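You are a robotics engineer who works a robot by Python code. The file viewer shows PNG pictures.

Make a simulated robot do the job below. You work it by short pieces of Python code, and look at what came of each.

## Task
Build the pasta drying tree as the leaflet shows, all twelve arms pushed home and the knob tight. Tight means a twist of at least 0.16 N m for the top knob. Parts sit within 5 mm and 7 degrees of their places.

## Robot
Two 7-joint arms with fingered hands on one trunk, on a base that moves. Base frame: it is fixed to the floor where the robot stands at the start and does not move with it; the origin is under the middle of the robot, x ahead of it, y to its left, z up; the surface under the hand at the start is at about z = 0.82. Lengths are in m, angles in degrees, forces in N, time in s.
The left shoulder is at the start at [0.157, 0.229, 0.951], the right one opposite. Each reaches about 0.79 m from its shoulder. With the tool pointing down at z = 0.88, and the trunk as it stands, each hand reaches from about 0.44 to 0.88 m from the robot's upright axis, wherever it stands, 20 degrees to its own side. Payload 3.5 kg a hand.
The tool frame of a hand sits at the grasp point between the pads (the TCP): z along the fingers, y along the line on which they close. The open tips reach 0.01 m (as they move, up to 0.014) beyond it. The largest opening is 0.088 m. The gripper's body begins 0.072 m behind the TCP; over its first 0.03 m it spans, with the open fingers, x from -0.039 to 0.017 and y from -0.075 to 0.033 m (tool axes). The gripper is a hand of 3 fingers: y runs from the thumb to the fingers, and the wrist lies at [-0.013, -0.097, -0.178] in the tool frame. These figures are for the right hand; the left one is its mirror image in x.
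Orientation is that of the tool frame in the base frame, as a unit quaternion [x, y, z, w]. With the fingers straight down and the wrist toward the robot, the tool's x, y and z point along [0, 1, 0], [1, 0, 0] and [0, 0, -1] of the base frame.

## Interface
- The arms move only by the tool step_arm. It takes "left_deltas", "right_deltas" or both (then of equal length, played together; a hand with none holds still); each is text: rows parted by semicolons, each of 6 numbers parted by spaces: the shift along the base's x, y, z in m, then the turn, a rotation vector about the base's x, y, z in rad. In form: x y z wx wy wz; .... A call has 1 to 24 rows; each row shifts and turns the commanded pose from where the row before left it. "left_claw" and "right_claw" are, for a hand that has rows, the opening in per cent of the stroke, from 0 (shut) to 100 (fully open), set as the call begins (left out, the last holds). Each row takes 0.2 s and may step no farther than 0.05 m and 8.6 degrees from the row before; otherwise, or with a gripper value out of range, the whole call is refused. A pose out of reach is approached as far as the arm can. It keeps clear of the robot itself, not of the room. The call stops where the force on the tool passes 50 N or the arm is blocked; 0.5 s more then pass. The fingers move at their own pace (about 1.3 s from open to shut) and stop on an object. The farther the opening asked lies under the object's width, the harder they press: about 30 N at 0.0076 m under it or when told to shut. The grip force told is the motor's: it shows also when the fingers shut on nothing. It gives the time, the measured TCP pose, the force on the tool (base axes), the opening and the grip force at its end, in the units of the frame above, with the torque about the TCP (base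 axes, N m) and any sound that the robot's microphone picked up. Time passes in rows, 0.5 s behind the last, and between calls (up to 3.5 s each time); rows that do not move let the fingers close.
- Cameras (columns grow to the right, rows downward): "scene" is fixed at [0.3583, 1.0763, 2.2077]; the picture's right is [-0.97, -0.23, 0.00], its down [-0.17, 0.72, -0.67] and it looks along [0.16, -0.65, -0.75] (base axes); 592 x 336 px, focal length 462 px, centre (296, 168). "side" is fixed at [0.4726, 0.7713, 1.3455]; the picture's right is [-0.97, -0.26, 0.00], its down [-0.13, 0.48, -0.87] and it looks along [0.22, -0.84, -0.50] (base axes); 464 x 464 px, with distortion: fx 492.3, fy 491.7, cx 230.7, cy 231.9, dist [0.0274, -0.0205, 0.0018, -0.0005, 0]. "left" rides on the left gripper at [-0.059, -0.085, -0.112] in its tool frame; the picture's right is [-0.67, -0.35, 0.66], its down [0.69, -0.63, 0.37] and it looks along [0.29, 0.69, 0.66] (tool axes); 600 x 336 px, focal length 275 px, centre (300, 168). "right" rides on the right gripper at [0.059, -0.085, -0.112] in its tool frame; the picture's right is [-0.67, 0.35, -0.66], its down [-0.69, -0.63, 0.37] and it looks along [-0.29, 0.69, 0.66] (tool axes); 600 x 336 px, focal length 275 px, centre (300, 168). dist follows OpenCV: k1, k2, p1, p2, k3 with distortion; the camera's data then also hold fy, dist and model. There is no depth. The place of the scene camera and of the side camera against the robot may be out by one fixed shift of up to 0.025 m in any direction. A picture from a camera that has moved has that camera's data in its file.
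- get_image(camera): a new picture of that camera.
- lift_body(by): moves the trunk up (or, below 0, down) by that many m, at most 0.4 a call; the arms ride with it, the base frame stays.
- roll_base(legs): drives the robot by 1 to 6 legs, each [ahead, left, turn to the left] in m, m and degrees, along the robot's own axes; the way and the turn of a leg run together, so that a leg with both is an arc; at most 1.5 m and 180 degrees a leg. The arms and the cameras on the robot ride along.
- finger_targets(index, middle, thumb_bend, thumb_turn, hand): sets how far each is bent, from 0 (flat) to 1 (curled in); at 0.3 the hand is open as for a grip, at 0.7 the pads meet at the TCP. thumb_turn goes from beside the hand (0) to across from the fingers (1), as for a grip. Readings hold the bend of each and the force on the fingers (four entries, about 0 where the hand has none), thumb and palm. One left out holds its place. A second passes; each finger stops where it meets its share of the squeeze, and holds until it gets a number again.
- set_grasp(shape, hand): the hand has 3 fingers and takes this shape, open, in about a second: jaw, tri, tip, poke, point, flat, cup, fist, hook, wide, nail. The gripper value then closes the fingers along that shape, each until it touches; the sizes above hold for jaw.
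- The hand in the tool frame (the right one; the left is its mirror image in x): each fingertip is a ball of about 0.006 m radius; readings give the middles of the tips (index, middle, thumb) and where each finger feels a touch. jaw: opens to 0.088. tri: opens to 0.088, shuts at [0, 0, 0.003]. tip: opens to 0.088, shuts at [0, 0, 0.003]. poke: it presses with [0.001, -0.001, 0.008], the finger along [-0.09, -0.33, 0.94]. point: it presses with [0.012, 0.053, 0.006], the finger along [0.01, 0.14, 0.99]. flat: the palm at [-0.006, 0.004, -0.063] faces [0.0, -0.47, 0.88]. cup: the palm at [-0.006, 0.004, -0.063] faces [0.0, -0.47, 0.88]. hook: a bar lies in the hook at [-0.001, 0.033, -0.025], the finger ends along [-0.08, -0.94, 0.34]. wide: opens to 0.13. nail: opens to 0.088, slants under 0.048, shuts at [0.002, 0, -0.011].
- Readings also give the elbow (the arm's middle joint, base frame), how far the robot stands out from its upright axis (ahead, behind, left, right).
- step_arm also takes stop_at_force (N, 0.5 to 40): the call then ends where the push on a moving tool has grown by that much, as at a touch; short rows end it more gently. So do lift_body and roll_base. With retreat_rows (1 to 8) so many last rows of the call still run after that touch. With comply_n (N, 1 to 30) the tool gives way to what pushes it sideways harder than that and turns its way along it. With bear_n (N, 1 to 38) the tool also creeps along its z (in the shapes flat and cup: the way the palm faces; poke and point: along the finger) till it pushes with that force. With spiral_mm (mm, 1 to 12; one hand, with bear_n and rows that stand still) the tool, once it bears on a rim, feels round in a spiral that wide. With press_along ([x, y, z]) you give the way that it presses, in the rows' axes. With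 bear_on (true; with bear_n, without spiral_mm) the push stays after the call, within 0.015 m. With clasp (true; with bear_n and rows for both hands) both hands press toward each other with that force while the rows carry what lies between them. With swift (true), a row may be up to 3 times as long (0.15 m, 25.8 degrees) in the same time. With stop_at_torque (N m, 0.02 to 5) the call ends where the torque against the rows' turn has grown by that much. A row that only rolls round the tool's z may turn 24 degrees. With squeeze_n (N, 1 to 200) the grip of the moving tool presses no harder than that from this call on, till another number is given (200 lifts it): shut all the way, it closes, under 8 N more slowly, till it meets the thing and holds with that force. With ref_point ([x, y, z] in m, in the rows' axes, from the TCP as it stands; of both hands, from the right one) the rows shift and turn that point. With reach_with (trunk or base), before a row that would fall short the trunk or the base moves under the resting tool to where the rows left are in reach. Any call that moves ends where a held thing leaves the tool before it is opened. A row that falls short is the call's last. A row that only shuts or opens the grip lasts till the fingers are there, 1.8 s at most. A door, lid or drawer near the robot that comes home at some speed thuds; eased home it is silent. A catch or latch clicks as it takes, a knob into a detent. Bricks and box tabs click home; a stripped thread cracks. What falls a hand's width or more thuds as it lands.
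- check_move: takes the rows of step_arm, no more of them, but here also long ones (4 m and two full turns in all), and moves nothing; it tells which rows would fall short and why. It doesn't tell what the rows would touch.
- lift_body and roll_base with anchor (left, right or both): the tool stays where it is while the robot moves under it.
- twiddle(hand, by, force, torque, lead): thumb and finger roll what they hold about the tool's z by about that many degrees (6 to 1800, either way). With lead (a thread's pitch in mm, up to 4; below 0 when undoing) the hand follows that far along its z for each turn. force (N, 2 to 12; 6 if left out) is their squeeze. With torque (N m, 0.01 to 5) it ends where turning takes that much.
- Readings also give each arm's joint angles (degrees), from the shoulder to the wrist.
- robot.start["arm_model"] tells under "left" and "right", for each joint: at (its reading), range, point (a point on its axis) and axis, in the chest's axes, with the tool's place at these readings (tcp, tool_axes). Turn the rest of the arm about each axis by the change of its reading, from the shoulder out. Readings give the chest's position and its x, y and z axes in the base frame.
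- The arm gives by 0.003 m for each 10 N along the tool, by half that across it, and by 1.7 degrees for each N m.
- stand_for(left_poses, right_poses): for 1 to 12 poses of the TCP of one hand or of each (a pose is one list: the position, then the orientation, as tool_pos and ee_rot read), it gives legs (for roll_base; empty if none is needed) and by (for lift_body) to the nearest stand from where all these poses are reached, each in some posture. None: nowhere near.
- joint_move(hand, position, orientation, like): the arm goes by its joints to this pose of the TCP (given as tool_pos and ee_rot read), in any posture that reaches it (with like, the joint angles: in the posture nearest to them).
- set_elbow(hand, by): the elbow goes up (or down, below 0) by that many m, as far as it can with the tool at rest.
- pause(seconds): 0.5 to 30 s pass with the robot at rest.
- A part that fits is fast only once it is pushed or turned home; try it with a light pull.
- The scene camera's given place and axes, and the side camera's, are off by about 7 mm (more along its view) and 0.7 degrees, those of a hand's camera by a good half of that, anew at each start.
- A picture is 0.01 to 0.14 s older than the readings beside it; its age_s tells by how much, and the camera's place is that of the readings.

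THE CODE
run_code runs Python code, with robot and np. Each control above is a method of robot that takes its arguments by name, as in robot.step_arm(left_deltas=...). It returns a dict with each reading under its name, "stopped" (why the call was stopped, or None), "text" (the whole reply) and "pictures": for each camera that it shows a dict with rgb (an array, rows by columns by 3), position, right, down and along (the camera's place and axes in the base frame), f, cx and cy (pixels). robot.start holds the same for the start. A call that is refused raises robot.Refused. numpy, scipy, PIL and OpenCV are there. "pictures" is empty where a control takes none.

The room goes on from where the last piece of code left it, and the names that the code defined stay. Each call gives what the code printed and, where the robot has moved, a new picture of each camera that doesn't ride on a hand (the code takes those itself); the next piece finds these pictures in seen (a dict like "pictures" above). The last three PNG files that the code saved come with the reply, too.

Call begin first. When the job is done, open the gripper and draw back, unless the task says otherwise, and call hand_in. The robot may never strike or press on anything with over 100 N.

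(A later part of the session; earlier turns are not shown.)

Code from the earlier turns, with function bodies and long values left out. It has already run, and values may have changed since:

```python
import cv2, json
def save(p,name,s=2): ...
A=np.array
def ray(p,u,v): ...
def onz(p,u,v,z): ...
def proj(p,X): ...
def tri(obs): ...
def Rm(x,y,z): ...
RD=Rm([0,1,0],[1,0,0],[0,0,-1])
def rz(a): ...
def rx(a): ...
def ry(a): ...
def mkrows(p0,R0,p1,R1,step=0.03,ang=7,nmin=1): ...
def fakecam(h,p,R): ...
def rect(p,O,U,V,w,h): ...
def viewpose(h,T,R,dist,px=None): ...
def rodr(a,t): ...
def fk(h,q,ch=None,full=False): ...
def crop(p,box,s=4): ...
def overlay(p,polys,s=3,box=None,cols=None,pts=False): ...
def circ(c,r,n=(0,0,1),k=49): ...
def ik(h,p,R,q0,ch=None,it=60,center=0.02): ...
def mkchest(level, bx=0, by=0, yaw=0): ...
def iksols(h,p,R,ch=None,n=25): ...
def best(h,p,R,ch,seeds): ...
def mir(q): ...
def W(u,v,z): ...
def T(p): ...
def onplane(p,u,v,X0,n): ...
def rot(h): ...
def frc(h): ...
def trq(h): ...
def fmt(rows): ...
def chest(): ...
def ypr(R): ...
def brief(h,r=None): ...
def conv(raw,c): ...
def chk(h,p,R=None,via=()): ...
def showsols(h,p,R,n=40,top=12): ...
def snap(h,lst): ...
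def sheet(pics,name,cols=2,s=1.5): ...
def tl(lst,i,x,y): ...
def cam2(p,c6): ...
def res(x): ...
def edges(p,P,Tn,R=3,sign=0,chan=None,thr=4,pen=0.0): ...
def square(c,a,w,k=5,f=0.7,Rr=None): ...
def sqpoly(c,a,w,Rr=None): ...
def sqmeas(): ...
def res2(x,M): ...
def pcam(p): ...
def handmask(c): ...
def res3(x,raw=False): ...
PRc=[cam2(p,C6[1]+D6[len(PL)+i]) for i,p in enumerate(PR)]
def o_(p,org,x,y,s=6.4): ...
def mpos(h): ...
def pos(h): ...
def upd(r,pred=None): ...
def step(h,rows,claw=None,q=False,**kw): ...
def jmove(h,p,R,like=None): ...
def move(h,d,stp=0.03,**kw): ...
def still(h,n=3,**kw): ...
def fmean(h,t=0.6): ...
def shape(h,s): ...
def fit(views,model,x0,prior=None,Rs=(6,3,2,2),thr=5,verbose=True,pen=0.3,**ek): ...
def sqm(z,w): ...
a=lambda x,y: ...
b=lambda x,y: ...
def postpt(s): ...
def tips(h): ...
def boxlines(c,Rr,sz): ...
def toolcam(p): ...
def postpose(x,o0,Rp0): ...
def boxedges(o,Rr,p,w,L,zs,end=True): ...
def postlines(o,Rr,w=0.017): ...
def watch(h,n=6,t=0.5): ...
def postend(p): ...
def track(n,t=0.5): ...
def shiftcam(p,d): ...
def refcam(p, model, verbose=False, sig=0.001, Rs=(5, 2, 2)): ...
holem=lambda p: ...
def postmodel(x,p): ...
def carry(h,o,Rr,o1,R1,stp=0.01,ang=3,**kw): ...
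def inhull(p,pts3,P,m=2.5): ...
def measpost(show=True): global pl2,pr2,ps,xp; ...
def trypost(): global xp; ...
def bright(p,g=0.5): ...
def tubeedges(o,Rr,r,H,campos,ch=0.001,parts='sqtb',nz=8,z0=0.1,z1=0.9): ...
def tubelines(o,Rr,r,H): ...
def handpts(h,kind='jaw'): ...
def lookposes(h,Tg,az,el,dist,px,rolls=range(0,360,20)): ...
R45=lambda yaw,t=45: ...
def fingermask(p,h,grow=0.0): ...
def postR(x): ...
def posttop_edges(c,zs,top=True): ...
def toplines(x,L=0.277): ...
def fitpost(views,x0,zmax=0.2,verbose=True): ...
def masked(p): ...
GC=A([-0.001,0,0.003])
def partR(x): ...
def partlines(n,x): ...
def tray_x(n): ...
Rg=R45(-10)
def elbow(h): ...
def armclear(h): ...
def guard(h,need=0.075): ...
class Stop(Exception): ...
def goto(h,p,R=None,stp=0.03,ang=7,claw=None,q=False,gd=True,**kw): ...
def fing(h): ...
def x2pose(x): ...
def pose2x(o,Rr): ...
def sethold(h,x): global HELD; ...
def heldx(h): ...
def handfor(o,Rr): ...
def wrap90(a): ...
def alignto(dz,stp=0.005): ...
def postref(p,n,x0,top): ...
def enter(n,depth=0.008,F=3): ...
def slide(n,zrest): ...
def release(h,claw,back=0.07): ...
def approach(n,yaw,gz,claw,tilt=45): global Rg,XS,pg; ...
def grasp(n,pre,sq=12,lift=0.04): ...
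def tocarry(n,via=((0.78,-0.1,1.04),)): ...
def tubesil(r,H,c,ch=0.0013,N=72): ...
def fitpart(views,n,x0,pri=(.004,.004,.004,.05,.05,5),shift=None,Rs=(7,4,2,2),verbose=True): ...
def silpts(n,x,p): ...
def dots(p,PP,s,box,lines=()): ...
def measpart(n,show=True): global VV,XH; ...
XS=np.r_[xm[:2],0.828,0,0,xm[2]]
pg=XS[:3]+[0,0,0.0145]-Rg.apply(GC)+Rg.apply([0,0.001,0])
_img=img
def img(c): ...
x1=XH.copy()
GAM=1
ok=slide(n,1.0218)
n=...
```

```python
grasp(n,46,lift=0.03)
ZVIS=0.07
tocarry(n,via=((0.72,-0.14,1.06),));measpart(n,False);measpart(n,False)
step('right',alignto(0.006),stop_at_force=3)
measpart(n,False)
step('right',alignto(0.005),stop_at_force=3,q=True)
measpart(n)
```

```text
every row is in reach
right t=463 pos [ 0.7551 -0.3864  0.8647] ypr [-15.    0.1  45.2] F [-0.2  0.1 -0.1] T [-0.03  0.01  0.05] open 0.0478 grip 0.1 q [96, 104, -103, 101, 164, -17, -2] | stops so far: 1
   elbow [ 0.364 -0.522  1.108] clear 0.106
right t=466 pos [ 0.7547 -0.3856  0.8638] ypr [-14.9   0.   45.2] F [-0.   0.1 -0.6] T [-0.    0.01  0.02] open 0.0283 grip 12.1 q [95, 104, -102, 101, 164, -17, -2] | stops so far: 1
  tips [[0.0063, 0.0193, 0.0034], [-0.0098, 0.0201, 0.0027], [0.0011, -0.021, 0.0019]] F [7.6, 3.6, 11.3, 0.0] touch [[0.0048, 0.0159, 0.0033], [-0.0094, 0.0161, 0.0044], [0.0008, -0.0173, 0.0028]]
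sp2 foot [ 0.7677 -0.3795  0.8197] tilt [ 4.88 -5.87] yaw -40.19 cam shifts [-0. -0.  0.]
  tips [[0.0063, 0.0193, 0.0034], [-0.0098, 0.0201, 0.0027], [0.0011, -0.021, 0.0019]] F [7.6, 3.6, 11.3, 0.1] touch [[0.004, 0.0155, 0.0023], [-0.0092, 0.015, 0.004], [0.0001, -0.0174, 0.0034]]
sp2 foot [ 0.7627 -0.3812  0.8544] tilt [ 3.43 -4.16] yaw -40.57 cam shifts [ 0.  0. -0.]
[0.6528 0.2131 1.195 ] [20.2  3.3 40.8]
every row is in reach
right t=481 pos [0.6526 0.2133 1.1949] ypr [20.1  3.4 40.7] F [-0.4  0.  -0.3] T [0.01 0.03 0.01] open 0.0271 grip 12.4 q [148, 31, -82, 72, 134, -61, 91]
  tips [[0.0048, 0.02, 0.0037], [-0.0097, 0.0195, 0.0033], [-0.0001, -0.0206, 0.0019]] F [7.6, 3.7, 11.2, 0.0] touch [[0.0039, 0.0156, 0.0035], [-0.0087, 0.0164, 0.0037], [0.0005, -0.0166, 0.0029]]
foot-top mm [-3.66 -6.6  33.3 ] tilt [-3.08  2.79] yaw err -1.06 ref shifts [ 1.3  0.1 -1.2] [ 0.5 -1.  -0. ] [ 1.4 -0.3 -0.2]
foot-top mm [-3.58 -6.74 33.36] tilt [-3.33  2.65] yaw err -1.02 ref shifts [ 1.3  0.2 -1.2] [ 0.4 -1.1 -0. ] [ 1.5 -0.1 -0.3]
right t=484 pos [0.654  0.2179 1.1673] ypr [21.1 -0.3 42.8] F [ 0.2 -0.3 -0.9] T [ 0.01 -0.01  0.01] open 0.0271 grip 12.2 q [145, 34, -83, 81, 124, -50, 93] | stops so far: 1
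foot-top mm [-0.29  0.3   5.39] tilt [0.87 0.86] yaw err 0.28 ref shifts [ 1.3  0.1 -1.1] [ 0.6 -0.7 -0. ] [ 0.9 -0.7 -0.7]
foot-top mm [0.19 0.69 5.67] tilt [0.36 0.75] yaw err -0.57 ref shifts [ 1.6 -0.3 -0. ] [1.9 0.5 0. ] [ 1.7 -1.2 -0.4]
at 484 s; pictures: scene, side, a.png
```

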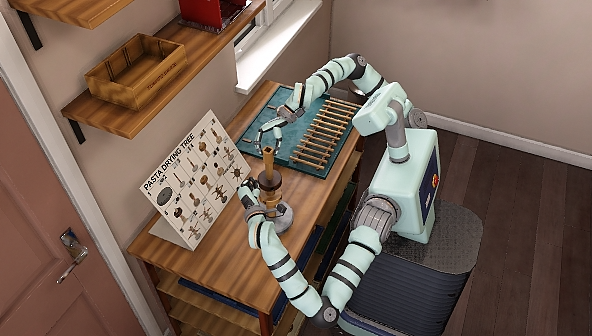

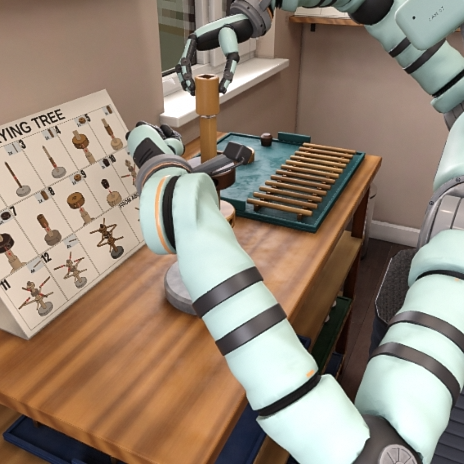

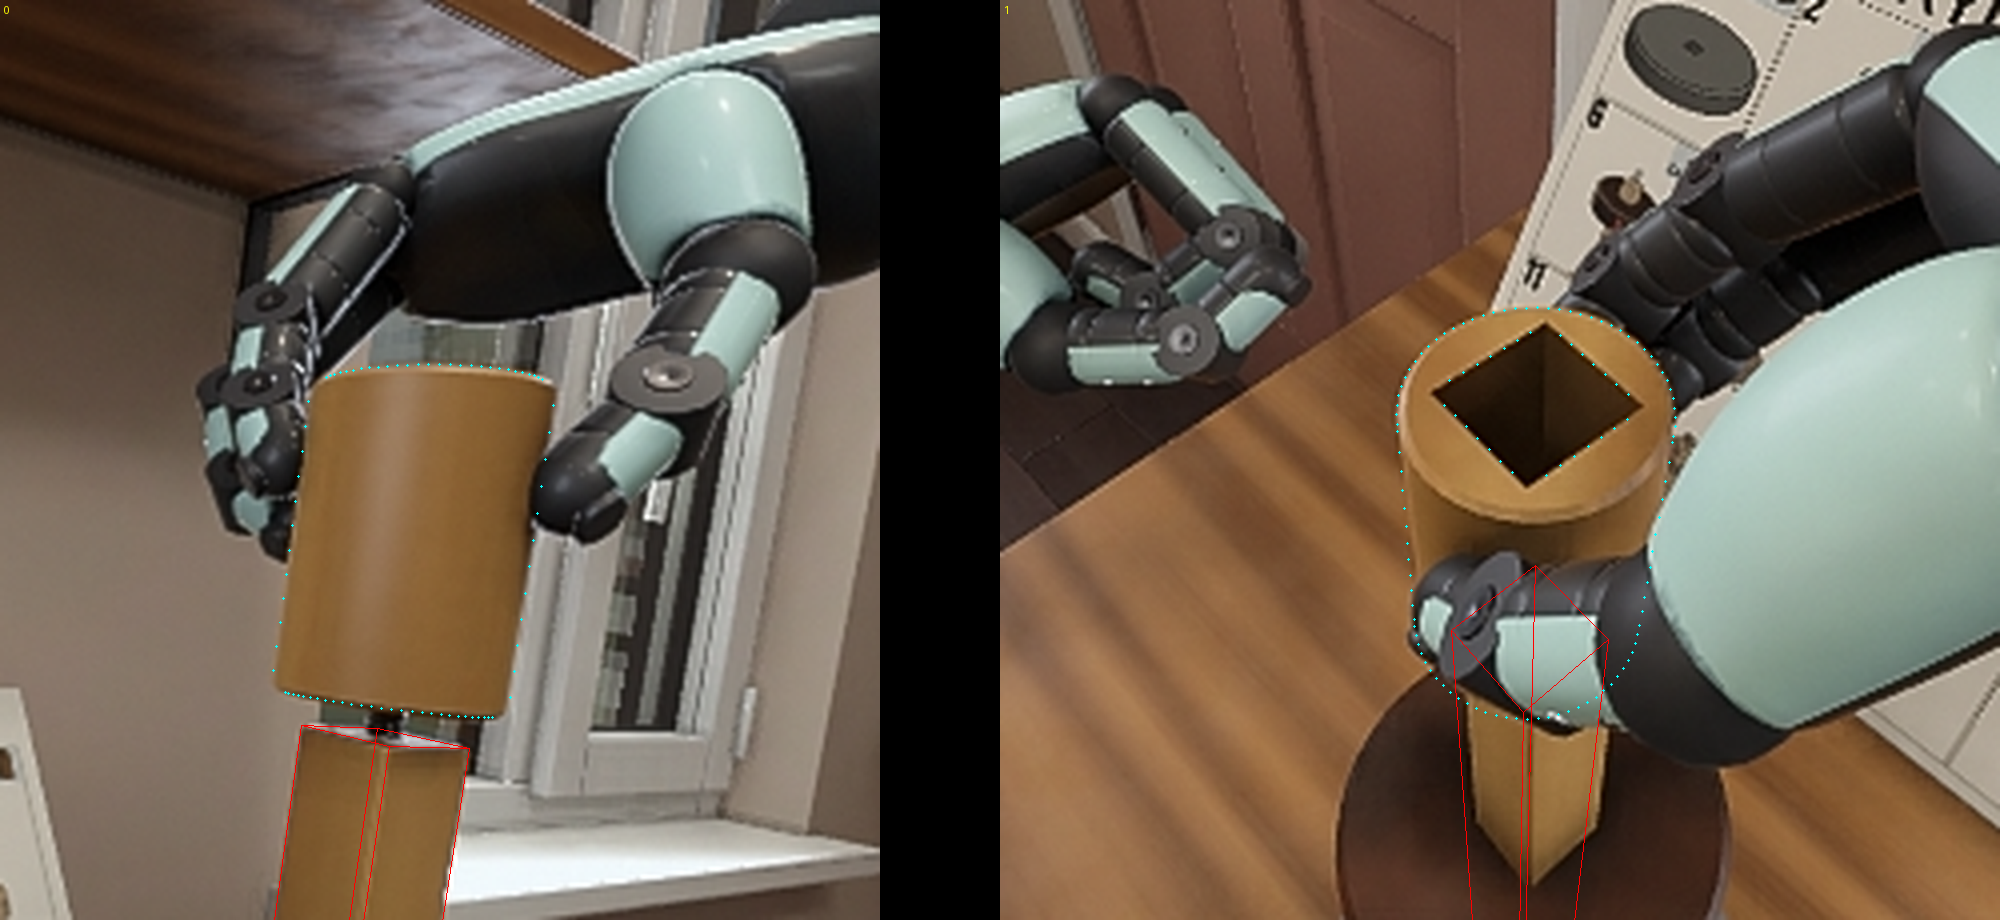

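```python
XH[:2]+=A([-0.0005,0.0005])
r=enter(n);measpart(n)
```

```text
right t=488 pos [0.6532 0.2171 1.1524] ypr [21.6 -1.2 41.2] F [ 0.4 -0.  -0.2] T [0.03 0.02 0.01] open 0.0271 grip 12.1 q [146, 34, -86, 83, 122, -47, 93] | stops so far: 1
foot-top mm [ 0.2  -0.76 -8.55] tilt [0.81 0.01] yaw err -0.10 ref shifts [1.8 0.1 0. ] [ 1.6 -0.6  0. ] [ 1.8 -1.7  0.1]
at 488 s; pictures: scene, side, a.png
```

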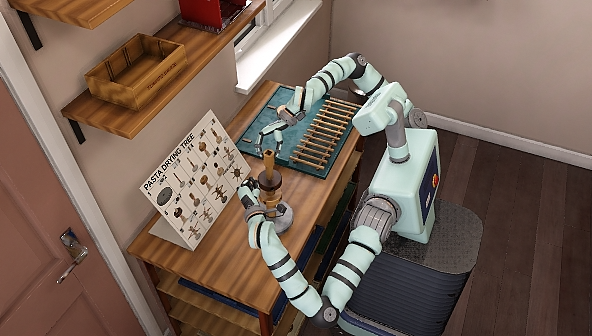

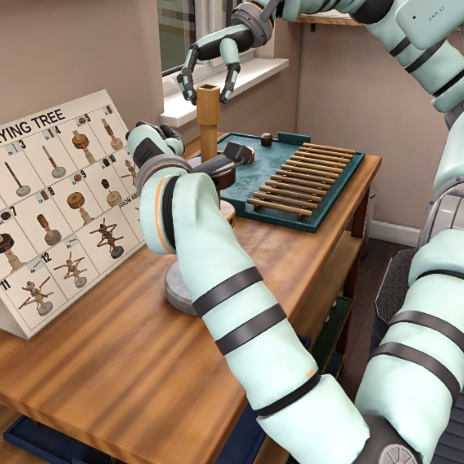

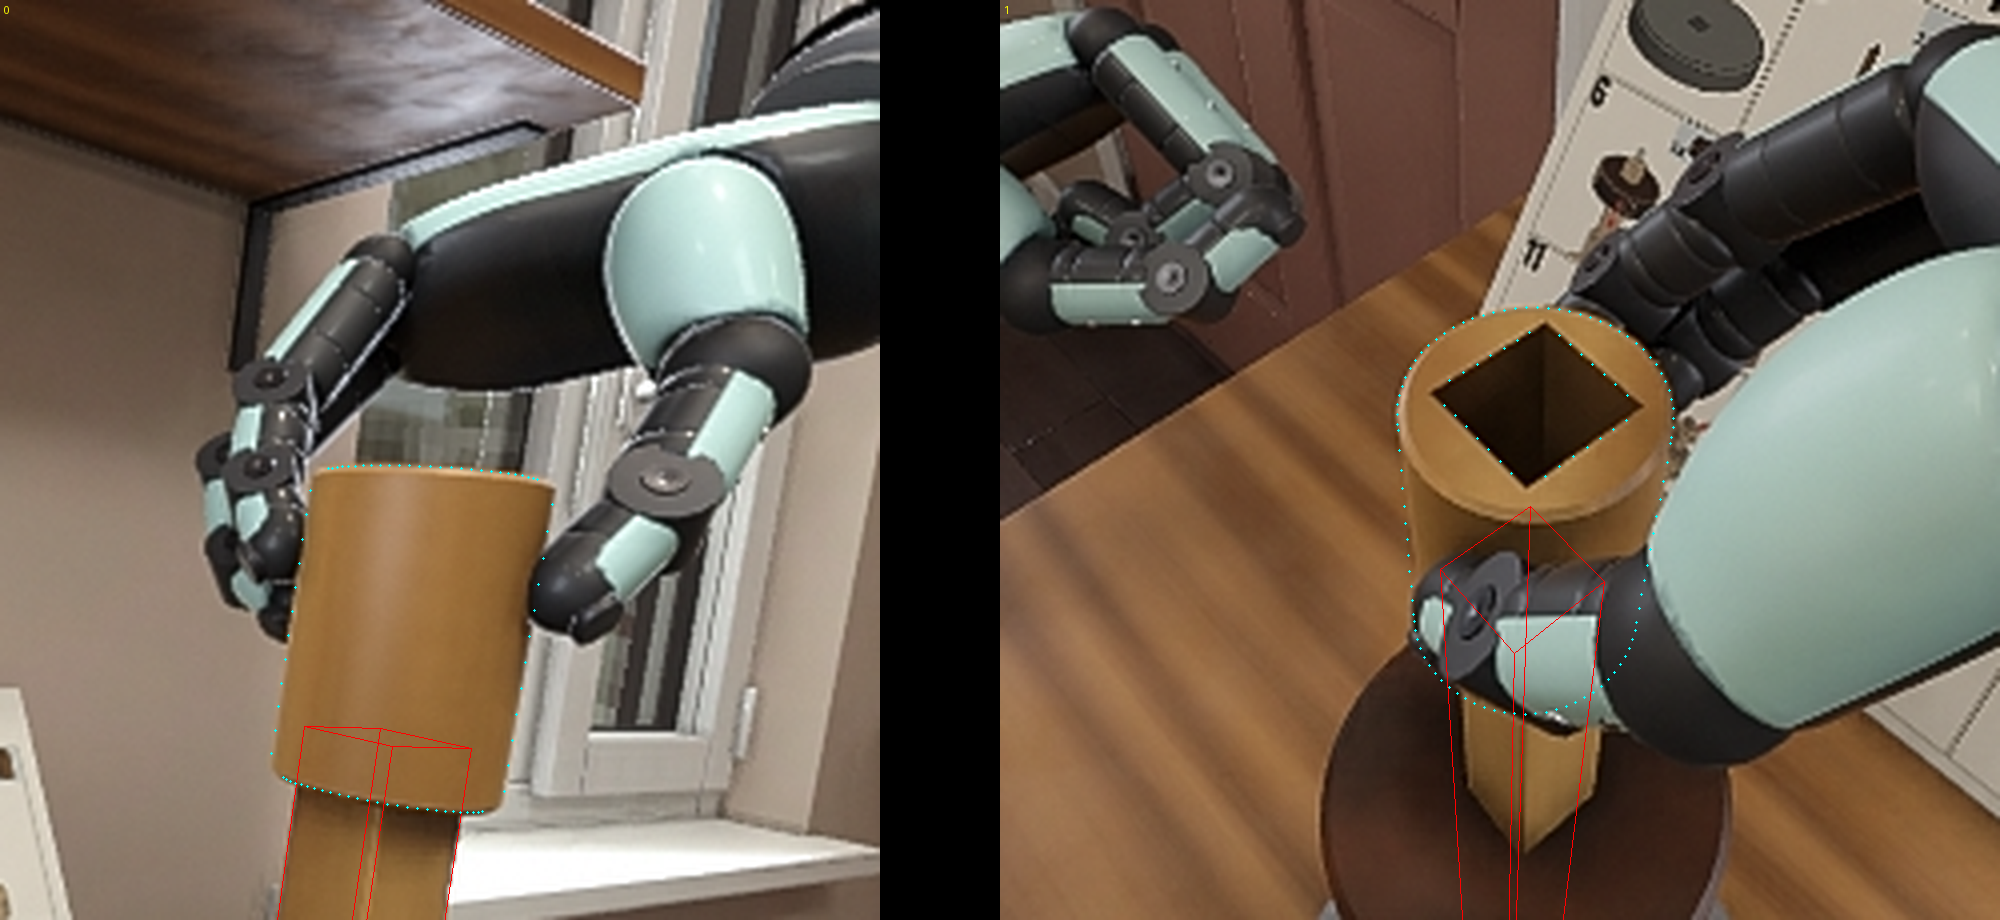

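```python
print([onz(PRc[2],170+x/6.4,90+y/6.4,0.836) for x,y in[(108,312),(168,343)]])
ok=slide(n,1.0478)
if ok:
    release('right',65,0.10)
    goto('right',(0.72,-0.12,1.07),R45(10))
    r=upd(robot.set_elbow(hand='right',by=-0.06));brief('right');print(elbow('right'))
    for yaw in(3,10,15): print(yaw,chk('right',(0.8545,-0.328,0.846),R45(yaw),[((0.86,-0.37,0.96),R45(yaw))]))
```

```text
[array([ 0.9089, -0.3367,  0.836 ]), array([ 0.9088, -0.348 ,  0.836 ])]
right t=490 pos [0.6533 0.2174 1.0899] ypr [21.6 -1.2 41.3] F [-0.  -0.4 -0.7] T [ 0.02 -0.02 -0.01] open 0.0271 grip 12.4 q [143, 34, -91, 91, 109, -38, 101] | stops so far: 1
   elbow [ 0.537 -0.217  1.238] clear 0.211
right t=493 pos [0.6523 0.2173 1.0851] ypr [21.6 -1.2 41.3] F [0.3 0.4 2.3] T [ 0.02 -0.02  0.  ] open 0.0270 grip 11.6 q [143, 34, -92, 91, 108, -37, 101] STOPPED: stopped in row 9 (right hand): the force on the tool changed by as much as was asked; the commanded pose now lies on the row's line, as far along as the tool got | stops so far: 1
rest z 1.0486533520136163 expected 1.0478
right t=502 pos [ 0.7199 -0.1209  1.07  ] ypr [ 9.9 -0.  44.9] F [-0.6 -0.3  0.5] T [-0.02  0.01  0.01] open 0.0567 grip 0.0 q [121, 88, -83, 113, 127, -44, 67] | stops so far: 1
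   elbow [ 0.442 -0.477  1.159] clear 0.206
right t=503 pos [ 0.7198 -0.1209  1.0705] ypr [ 9.9 -0.2 44.7] F [-0.3  0.   2. ] T [-0.13  0.04  0.02] open 0.0567 grip 0.0 q [97, 83, -51, 112, 121, -58, 78]
[ 0.4658 -0.4804  1.1039]
3 every row is in reach
10 every row is in reach
15 every row is in reach
at 503 s; pictures: scene, side
```

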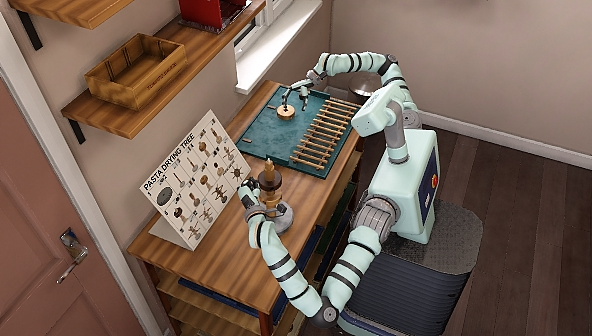

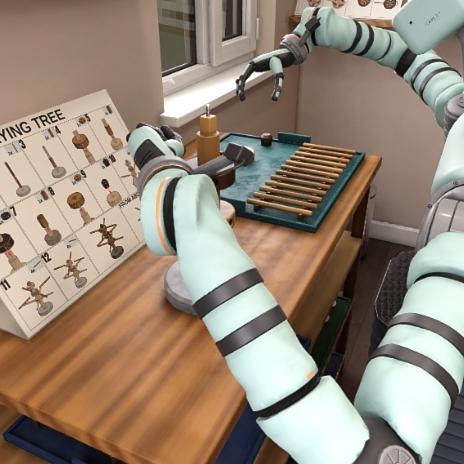

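```python
n='hubB';approach(n,10,0.0145,100)
print(chk('right',pg,Rg))
```

```text
every row is in reach
right t=511 pos [ 0.8555 -0.3436  0.8882] ypr [ 9.9 -0.1 45. ] F [0.3 0.5 0.4] T [0. 0. 0.] open 0.0808 grip 0.0 q [67, 66, -32, 56, 140, -76, 18] | stops so far: 1
   elbow [ 0.494 -0.46   0.981] clear 0.061
hubB foot [ 0.8546 -0.3255  0.8279] tilt [-0.  0.] yaw -31.91 cam shifts [ 0.7 -0.7  0.7 -0.2  0.1  2.1 -0.5  0.5  1.1]
[ 0.0031  0.0022 -0.0001 -0.      0.      0.0445]
every row is in reach
at 513 s; pictures: scene, side, a.png
```

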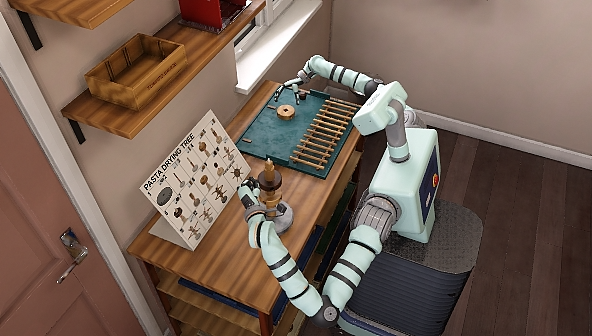

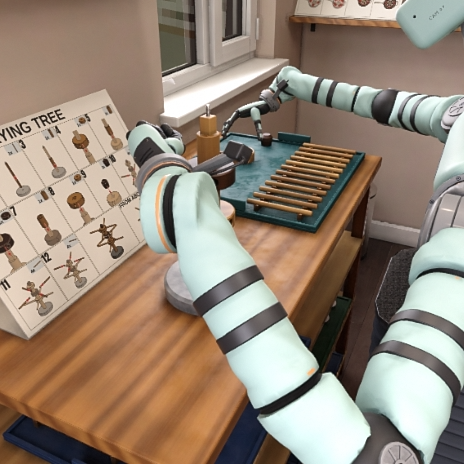

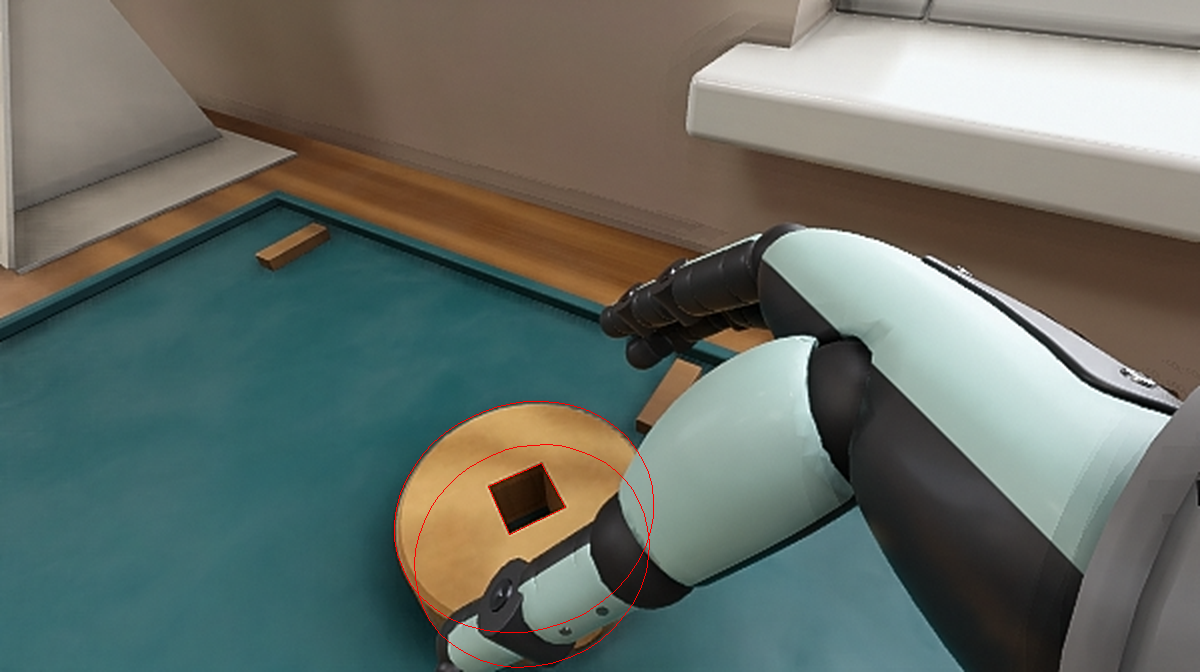

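```python
guard('right',0.09)
grasp(n,None,lift=0.025)
ZVIS=0.022
tocarry(n,via=((0.75,-0.14,1.06),));measpart(n,False);measpart(n,False)
step('right',alignto(0.007),stop_at_force=3)
measpart(n,False)
step('right',alignto(0.006),stop_at_force=3,q=True)
measpart(n)
```

```text
elbow raised right [ 0.494 -0.46   0.981] -> [ 0.495 -0.467  1.034] clear 0.097 
every row is in reach
right t=519 pos [ 0.854  -0.3271  0.8455] ypr [ 9.9 -0.1 45. ] F [-0.5  0.7  0.7] T [0.   0.03 0.01] open 0.0808 grip 0.0 q [70, 69, -51, 58, 151, -63, 7] | stops so far: 1
   elbow [ 0.491 -0.466  0.994] clear 0.056
right t=521 pos [ 0.8532 -0.3273  0.8457] ypr [ 9.8 -0.1 45.1] F [0.9 0.3 0.5] T [ 0.04  0.02 -0.02] open 0.0724 grip 12.3 q [70, 69, -51, 58, 151, -63, 7] | stops so far: 1
  tips [[0.005, 0.0431, 0.0036], [-0.0092, 0.044, 0.0035], [0.0005, -0.042, 0.0021]] F [9.2, 3.7, 12.8, 0.0] touch [[0.0049, 0.0413, -0.0014], [-0.0085, 0.0404, 0.0028], [0.0004, -0.0386, -0.002]]
hubB foot [ 0.8546 -0.3281  0.8279] tilt [-0.97  0.14] yaw -31.00 cam shifts [-0.  0.  0.]
  elbow raised right [ 0.491 -0.466  0.994] -> [ 0.493 -0.463  1.015] clear 0.062 
  tips [[0.0061, 0.0431, 0.0029], [-0.0092, 0.044, 0.0035], [-0.0013, -0.0419, 0.0017]] F [9.1, 4.0, 12.9, 0.1] touch [[0.0053, 0.0397, -0.0001], [-0.0092, 0.0399, 0.003], [-0.0005, -0.0395, -0.0048]]
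hubB foot [ 0.8563 -0.3282  0.852 ] tilt [-2.06 -0.67] yaw -29.34 cam shifts [-0.  0.  0.]
[0.6542 0.2178 1.1731] [33.7  0.2 47.1]
every row is in reach
right t=537 pos [0.6541 0.2178 1.1733] ypr [33.7  0.4 47.3] F [ 0.4  0.3 -0.5] T [0.03 0.03 0.01] open 0.0725 grip 11.6 q [127, 28, -60, 74, 123, -62, 80]
  tips [[0.0047, 0.0438, 0.0031], [-0.01, 0.0446, 0.0036], [0.0001, -0.0418, 0.0015]] F [9.6, 3.9, 13.5, 0.0] touch [[0.0038, 0.0396, -0.0003], [-0.0088, 0.0393, 0.0038], [-0.0006, -0.039, -0.0036]]
foot-top mm [-0.65 -0.04 31.38] tilt [0.42 1.45] yaw err -1.08 ref shifts [1.4 0.1 0.1] [0. 0. 0.] [ 1.3 -0.5  1.7]
foot-top mm [-0.68  0.01 31.38] tilt [0.44 1.44] yaw err -0.39 ref shifts [1.3 0.1 0.1] [0. 0. 0.] [ 1.3 -0.3  1.6]
right t=539 pos [0.654  0.2182 1.1489] ypr [33.9 -0.7 46.3] F [ 0.1 -0.8 -1.5] T [ 0.03  0.02 -0.01] open 0.0725 grip 12.4 q [125, 29, -61, 78, 119, -59, 80] | stops so far: 1
foot-top mm [ 0.22 -0.83  6.78] tilt [-0.35 -0.1 ] yaw err 0.02 ref shifts [1.1 0.4 0. ] [0. 0. 0.] [ 0.8 -1.   1.2]
foot-top mm [ 0.61 -0.15  5.57] tilt [1.58 0.15] yaw err 0.93 ref shifts [1.  0.4 0.1] [0. 0. 0.] [ 1.4 -0.7  1.3]
at 541 s; pictures: scene, side, a.png
```

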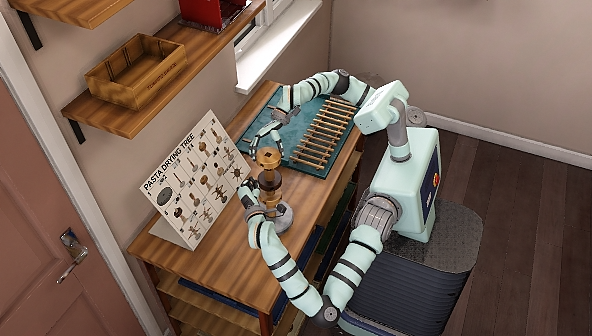

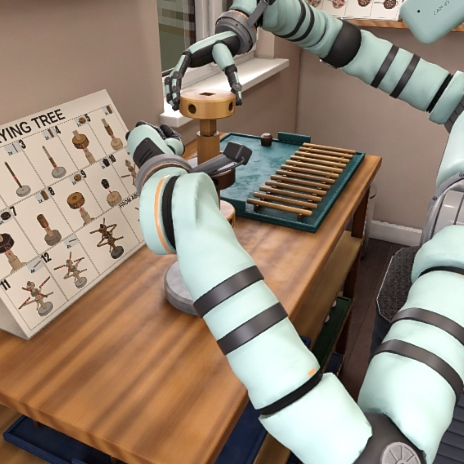

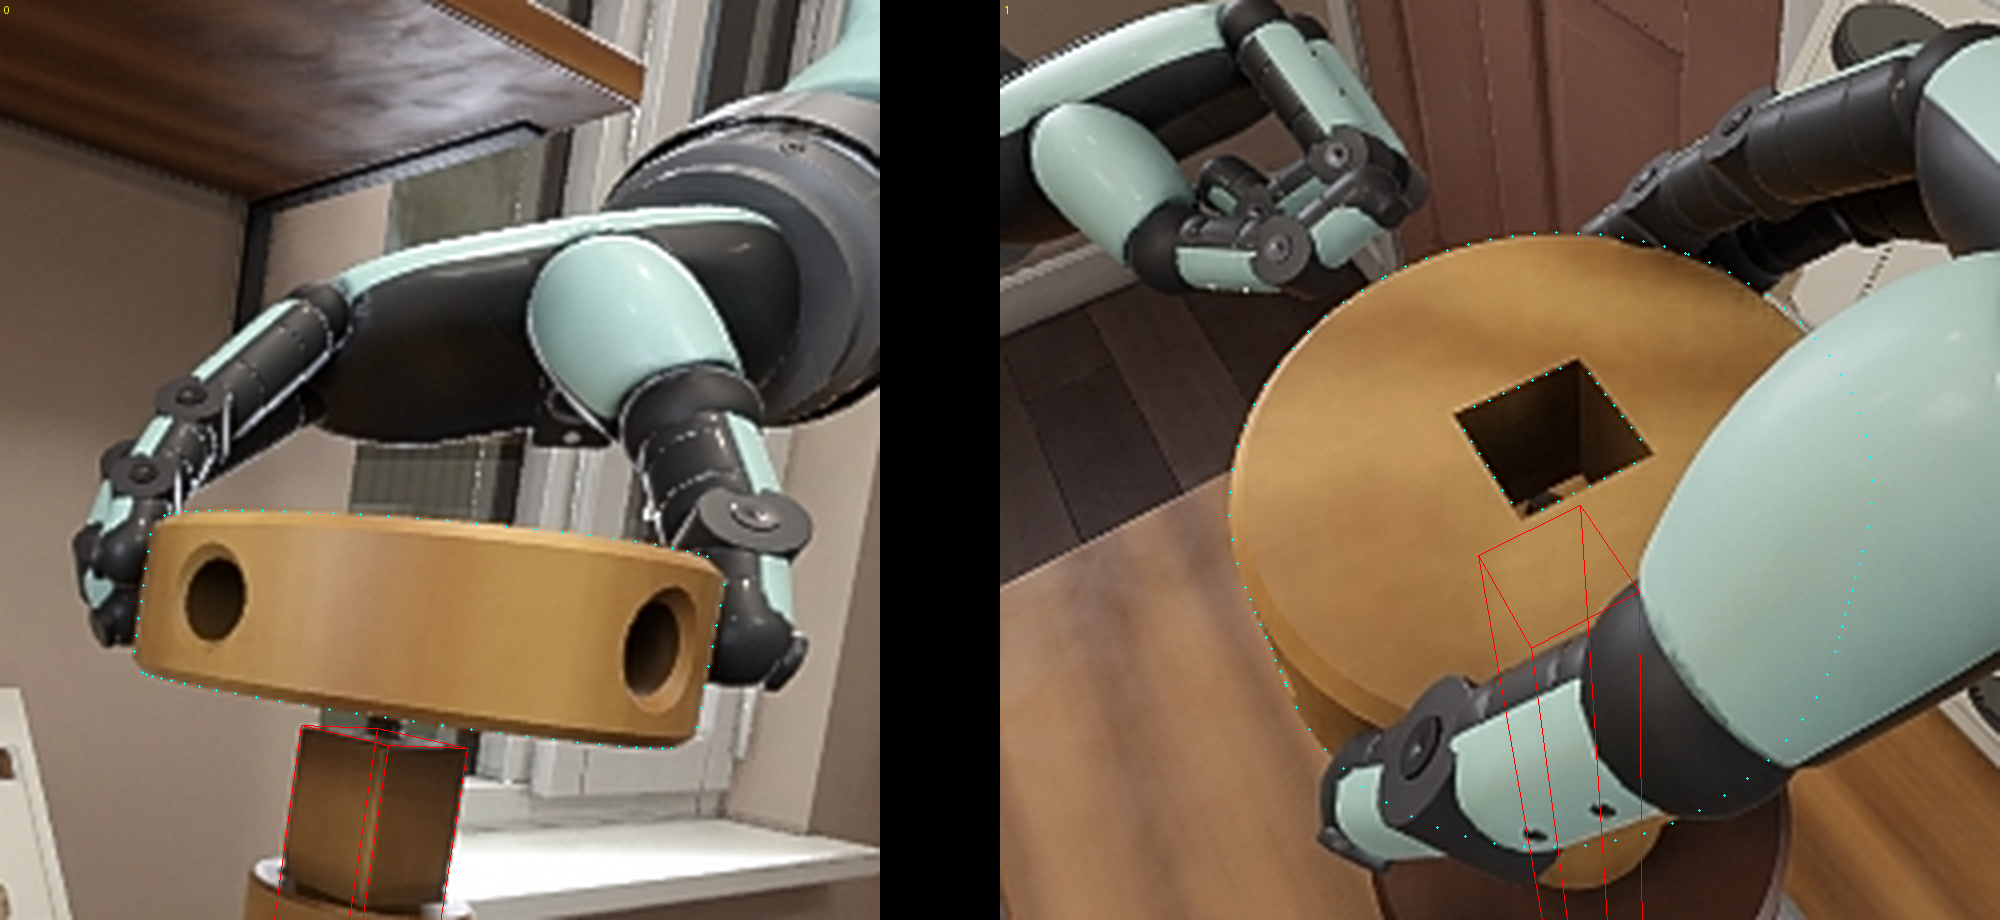

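```python
r=enter(n)
if not r['stopped']:
    ok=slide(n,1.0978);fing('right')
pl=img('left');pr=img('right');sheet([pl,pr],'a.png',1,2)
```

```text
right t=544 pos [0.6528 0.219  1.134 ] ypr [32.9  0.1 45.3] F [-0.6 -0.6 -1. ] T [0.01 0.03 0.  ] open 0.0718 grip 12.4 q [124, 29, -64, 80, 117, -58, 82] | stops so far: 1
right t=545 pos [0.6526 0.2188 1.1211] ypr [32.9  0.1 45.3] F [ 0.7 -0.2 -0.9] T [-0.04  0.02  0.  ] open 0.0718 grip 12.3 q [123, 30, -64, 82, 115, -56, 83] | stops so far: 1
   elbow [ 0.581 -0.218  1.164] clear 0.193
right t=547 pos [0.651  0.2185 1.1178] ypr [32.9  0.1 45.3] F [-0.1  1.  -0.3] T [-0.01  0.03 -0.03] open 0.0718 grip 12.1 q [123, 30, -64, 82, 115, -56, 83] STOPPED: stopped in row 8 (right hand): the force on the tool changed by as much as was asked; the commanded pose now lies on the row's line, as far along as the tool got | stops so far: 1
rest z 1.1000630128780244 expected 1.0978
  tips [[0.0058, 0.0429, 0.0034], [-0.0092, 0.0447, 0.0041], [0.0, -0.0419, 0.0018]] F [9.8, 3.8, 13.3, 0.1] touch [[0.0055, 0.0403, 0.0001], [-0.0102, 0.0394, 0.0033], [-0.0003, -0.0393, -0.0037]]
at 547 s; pictures: scene, side, a.png
```

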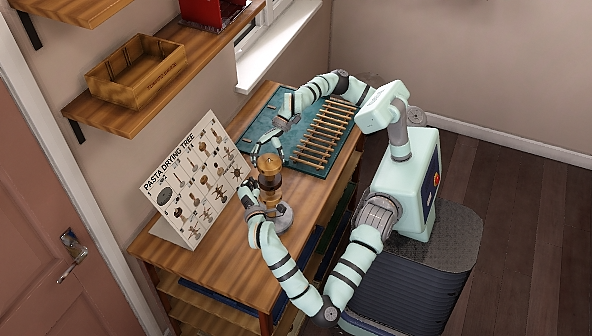

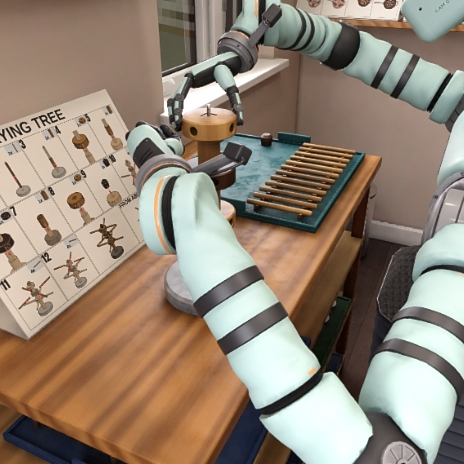

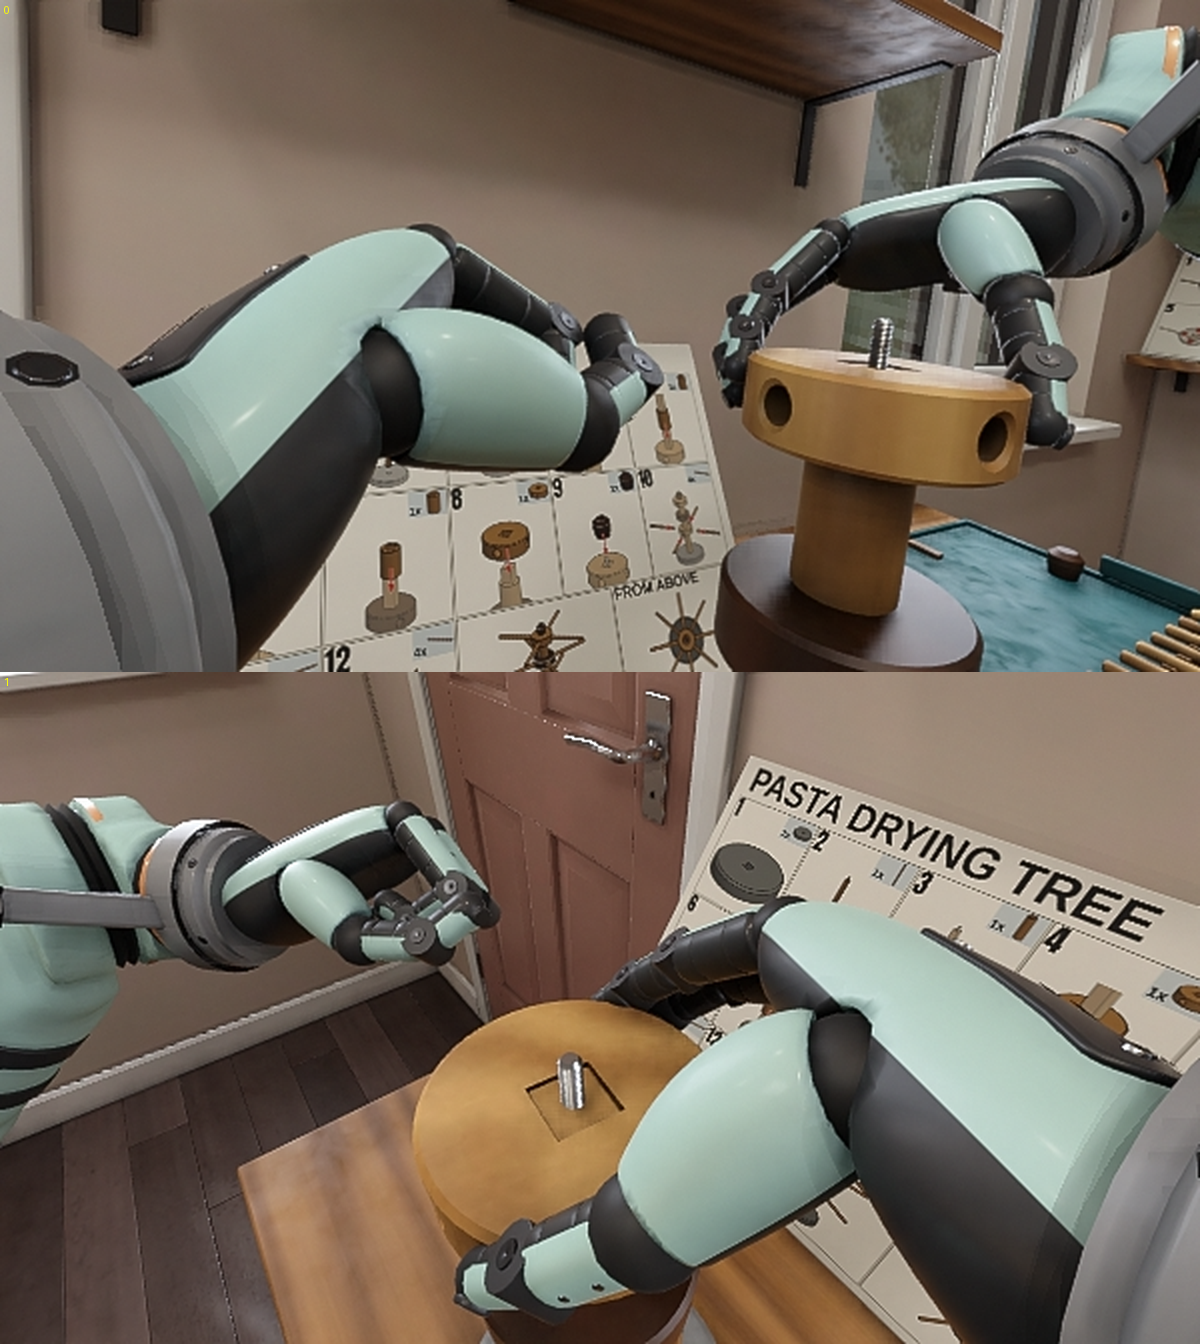

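```python
release('right',100,0.10)
goto('right',(0.70,-0.1,1.1),R45(10,25))
KN=A([0.833,-0.4635,0.828])
Rg=rz(-10)*RD
print(chk('right',KN+[0,0,0.02],Rg,[(KN+[-0.03,0,0.13],Rg)]))
vs=[]
for p_,R_ in[(KN+[-0.06,-0.03,0.12],Rg),(KN+[-0.02,-0.04,0.075],Rg),(KN+[0,0,0.07],Rg)]:
    goto('right',p_,R_,claw=60);vs.append(img('right'))
ims=[]
for p in vs:
    c=proj(p,KN+[0,0,0.015])[0].astype(int);ims.append(overlay(bright(p,0.6),[circ(KN,0.012),circ(KN+[0,0,0.023],0.015),circ(KN+[0,0,0.03],0.009)],7,(c[0]-45,c[1]-45,c[0]+45,c[1]+45),cols=['red']))
sheet(ims,'a.png',3,1)
```

```text
right t=556 pos [ 0.701  -0.0995  1.0987] ypr [10.   0.1 24.9] F [0.  0.3 0.5] T [-0.03 -0.01 -0.01] open 0.0851 grip 0.1 q [118, 77, -65, 111, 121, -77, 88] | stops so far: 1
   elbow [ 0.484 -0.442  1.17 ] clear 0.207
every row is in reach
right t=562 pos [ 0.7727 -0.4935  0.9481] ypr [-9.8  0.2  0.1] F [-0.3  0.4 -0.2] T [-0.02 -0.    0.01] open 0.0530 grip 0.2 q [91, 101, -71, 89, 108, -66, 43] | stops so far: 1
   elbow [ 0.384 -0.516  1.117] clear 0.201
right t=563 pos [ 0.8131 -0.5036  0.9031] ypr [-9.7  0.2  0.1] F [-0.7 -0.7  0.1] T [0.03 0.02 0.02] open 0.0530 grip 0.1 q [87, 92, -72, 78, 105, -60, 37] | stops so far: 1
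   elbow [ 0.423 -0.504  1.093] clear 0.168
right t=564 pos [ 0.8329 -0.4639  0.8979] ypr [-10.3  -0.2  -0.5] F [-0.1 -0.4 -1. ] T [ 0.01  0.03 -0.02] open 0.0530 grip 0.1 q [89, 87, -72, 80, 99, -62, 46] | stops so far: 1
   elbow [ 0.446 -0.497  1.091] clear 0.164
at 564 s; pictures: scene, side, a.png
```

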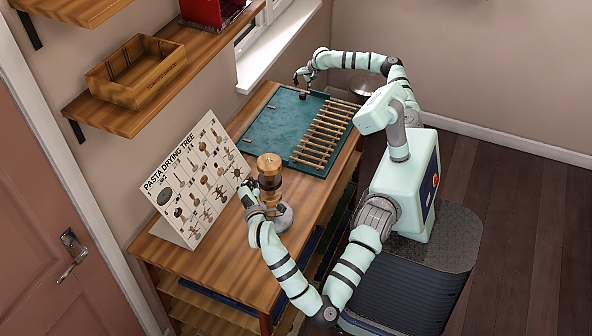

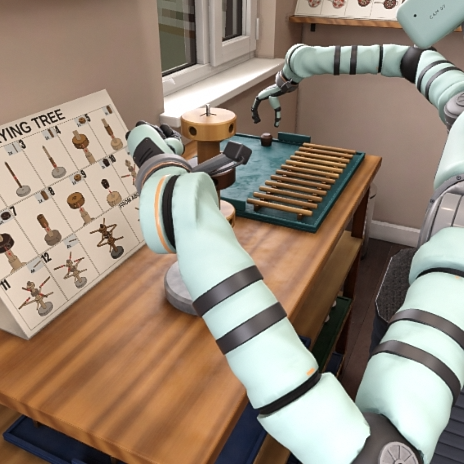

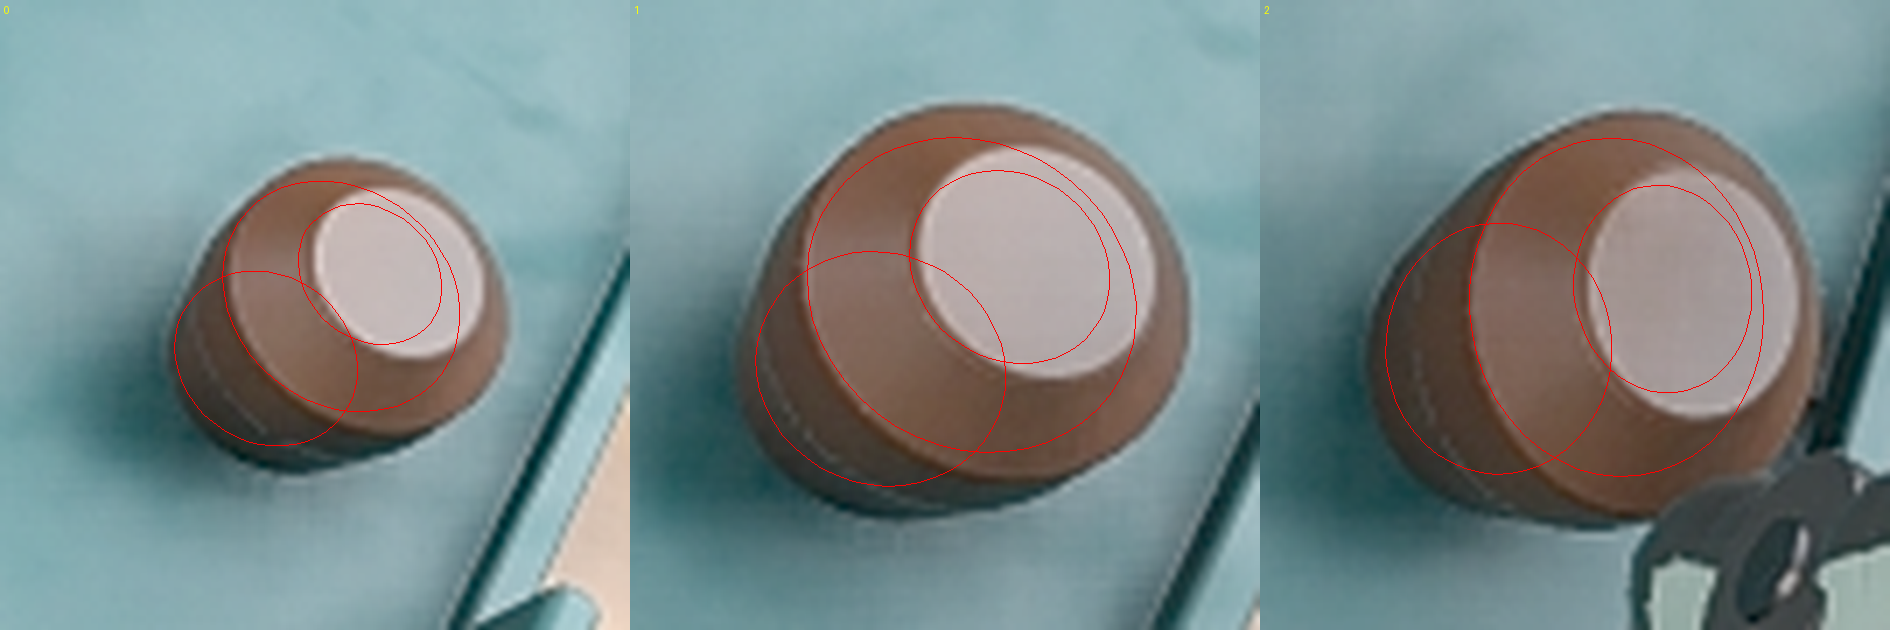

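```python
def lathe(prof,N=60):
    t=np.linspace(0,2*np.pi,N,endpoint=False)
    return np.concatenate([np.c_[r*np.cos(t),r*np.sin(t),np.full(N,z)] for r,z in prof]),np.tile(np.c_[-np.sin(t),np.cos(t),0*t],(len(prof),1))
def lathesel(prof,c,N=60):
    P,Tn=lathe(prof,N);a=A([0,0,prof[-1][1]/2])-c;a/=np.linalg.norm(a);e1=np.cross(a,[0,0,1]);e1/=np.linalg.norm(e1);e2=np.cross(a,e1);D=P-c
    q=np.c_[D@e1/(D@a),D@e2/(D@a)];k=cv2.convexHull((q*1000).astype(np.float32),returnPoints=False).ravel()
    hull=k.copy();k=k[np.linalg.norm(np.c_[Tn@e1,Tn@e2][k],axis=1)>0.35]
    if c[2]>prof[-1][1]+0.04: k=np.unique(np.r_[k,np.arange((len(prof)-1)*N,len(prof)*N,2)])
    seg=[(i,j) for i,j in zip(hull,np.roll(hull,-1)) if i//N!=j//N and abs(P[i,2]-P[j,2])>0.005 and min((i-j)%N,(j-i)%N)<4]
    return k,seg
def latheedges(prof,sel):
    P,Tn=lathe(prof);k,seg=sel;Ps=[P[k]];Ts=[Tn[k]]
    for i,j in seg:
        m=max(2,int(abs(KP[min(i//60,len(KP)-1)][1]-KP[min(j//60,len(KP)-1)][1])/0.002));s=np.linspace(0.15,0.85,m)[:,None];Ps.append(P[i]+s*(P[j]-P[i]));d=P[j]-P[i];Ts.append(np.tile(d/np.linalg.norm(d),(m,1)))
    return np.concatenate(Ps),np.concatenate(Ts)
mkprof=lambda y:[(y[0],0),(y[1],y[2]),(y[3],y[4]),(y[5],y[6])]
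x=np.r_[0.8345,-0.4665,0.0145,0.0165,0.01,0.018,0.023,0.0105,0.031];KP=mkprof(x[2:])
vv=[bright(p,0.7) for p in vs]
for it in range(3):
    sel={id(p):lathesel(mkprof(x[2:]),p['position']-[x[0],x[1],0.828]) for p in vv}
    def m(y,p):
        P,Tn=latheedges(mkprof(y[2:9]),sel[id(p)]);i=[id(a) for a in vv].index(id(p));return P+[y[0],y[1],0.828]-y[9+3*i:12+3*i],Tn
    y=fit(vv,m,np.r_[x,np.zeros(9)],prior=[.003]*4+[.0005]+[.003]*4+[.0003]*9,Rs=(5,2));x=y[:9]
KP=mkprof(x[2:]);KN=A([x[0],x[1],0.828])
ims=[]
for p in vs+[img('left')]:
    c=proj(p,KN+[0,0,0.015])[0].astype(int);k=45 if p['cam']=='right' else 20
    ims.append(overlay(bright(p,0.6),[circ(KN+[0,0,z],r) for r,z in KP],315//k,(c[0]-k,c[1]-k,c[0]+k,c[1]+k),cols=['red']))
sheet(ims,'a.png',2,1)
```

```text
fit [ 0.8331 -0.4651  0.015   0.0177  0.0145  0.0183  0.0239  0.0106  0.0331 -0.0004  0.0007  0.0001  0.     -0.0003 -0.0003  0.0004 -0.0001  0.    ] n [115, 114, 97] medres 0.11
fit [ 0.8331 -0.4651  0.0149  0.0177  0.0148  0.0182  0.0233  0.0106  0.0332 -0.0003  0.0007 -0.      0.     -0.0003 -0.0002  0.0003 -0.0001  0.0001] n [115, 115, 94] medres 0.09
fit [ 0.8331 -0.4651  0.0149  0.0177  0.015   0.0182  0.0231  0.0106  0.0332 -0.0003  0.0007 -0.0001 -0.     -0.0003 -0.0001  0.0004 -0.0001  0.0001] n [115, 114, 94] medres 0.09
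at 564 s; pictures: a.png
```

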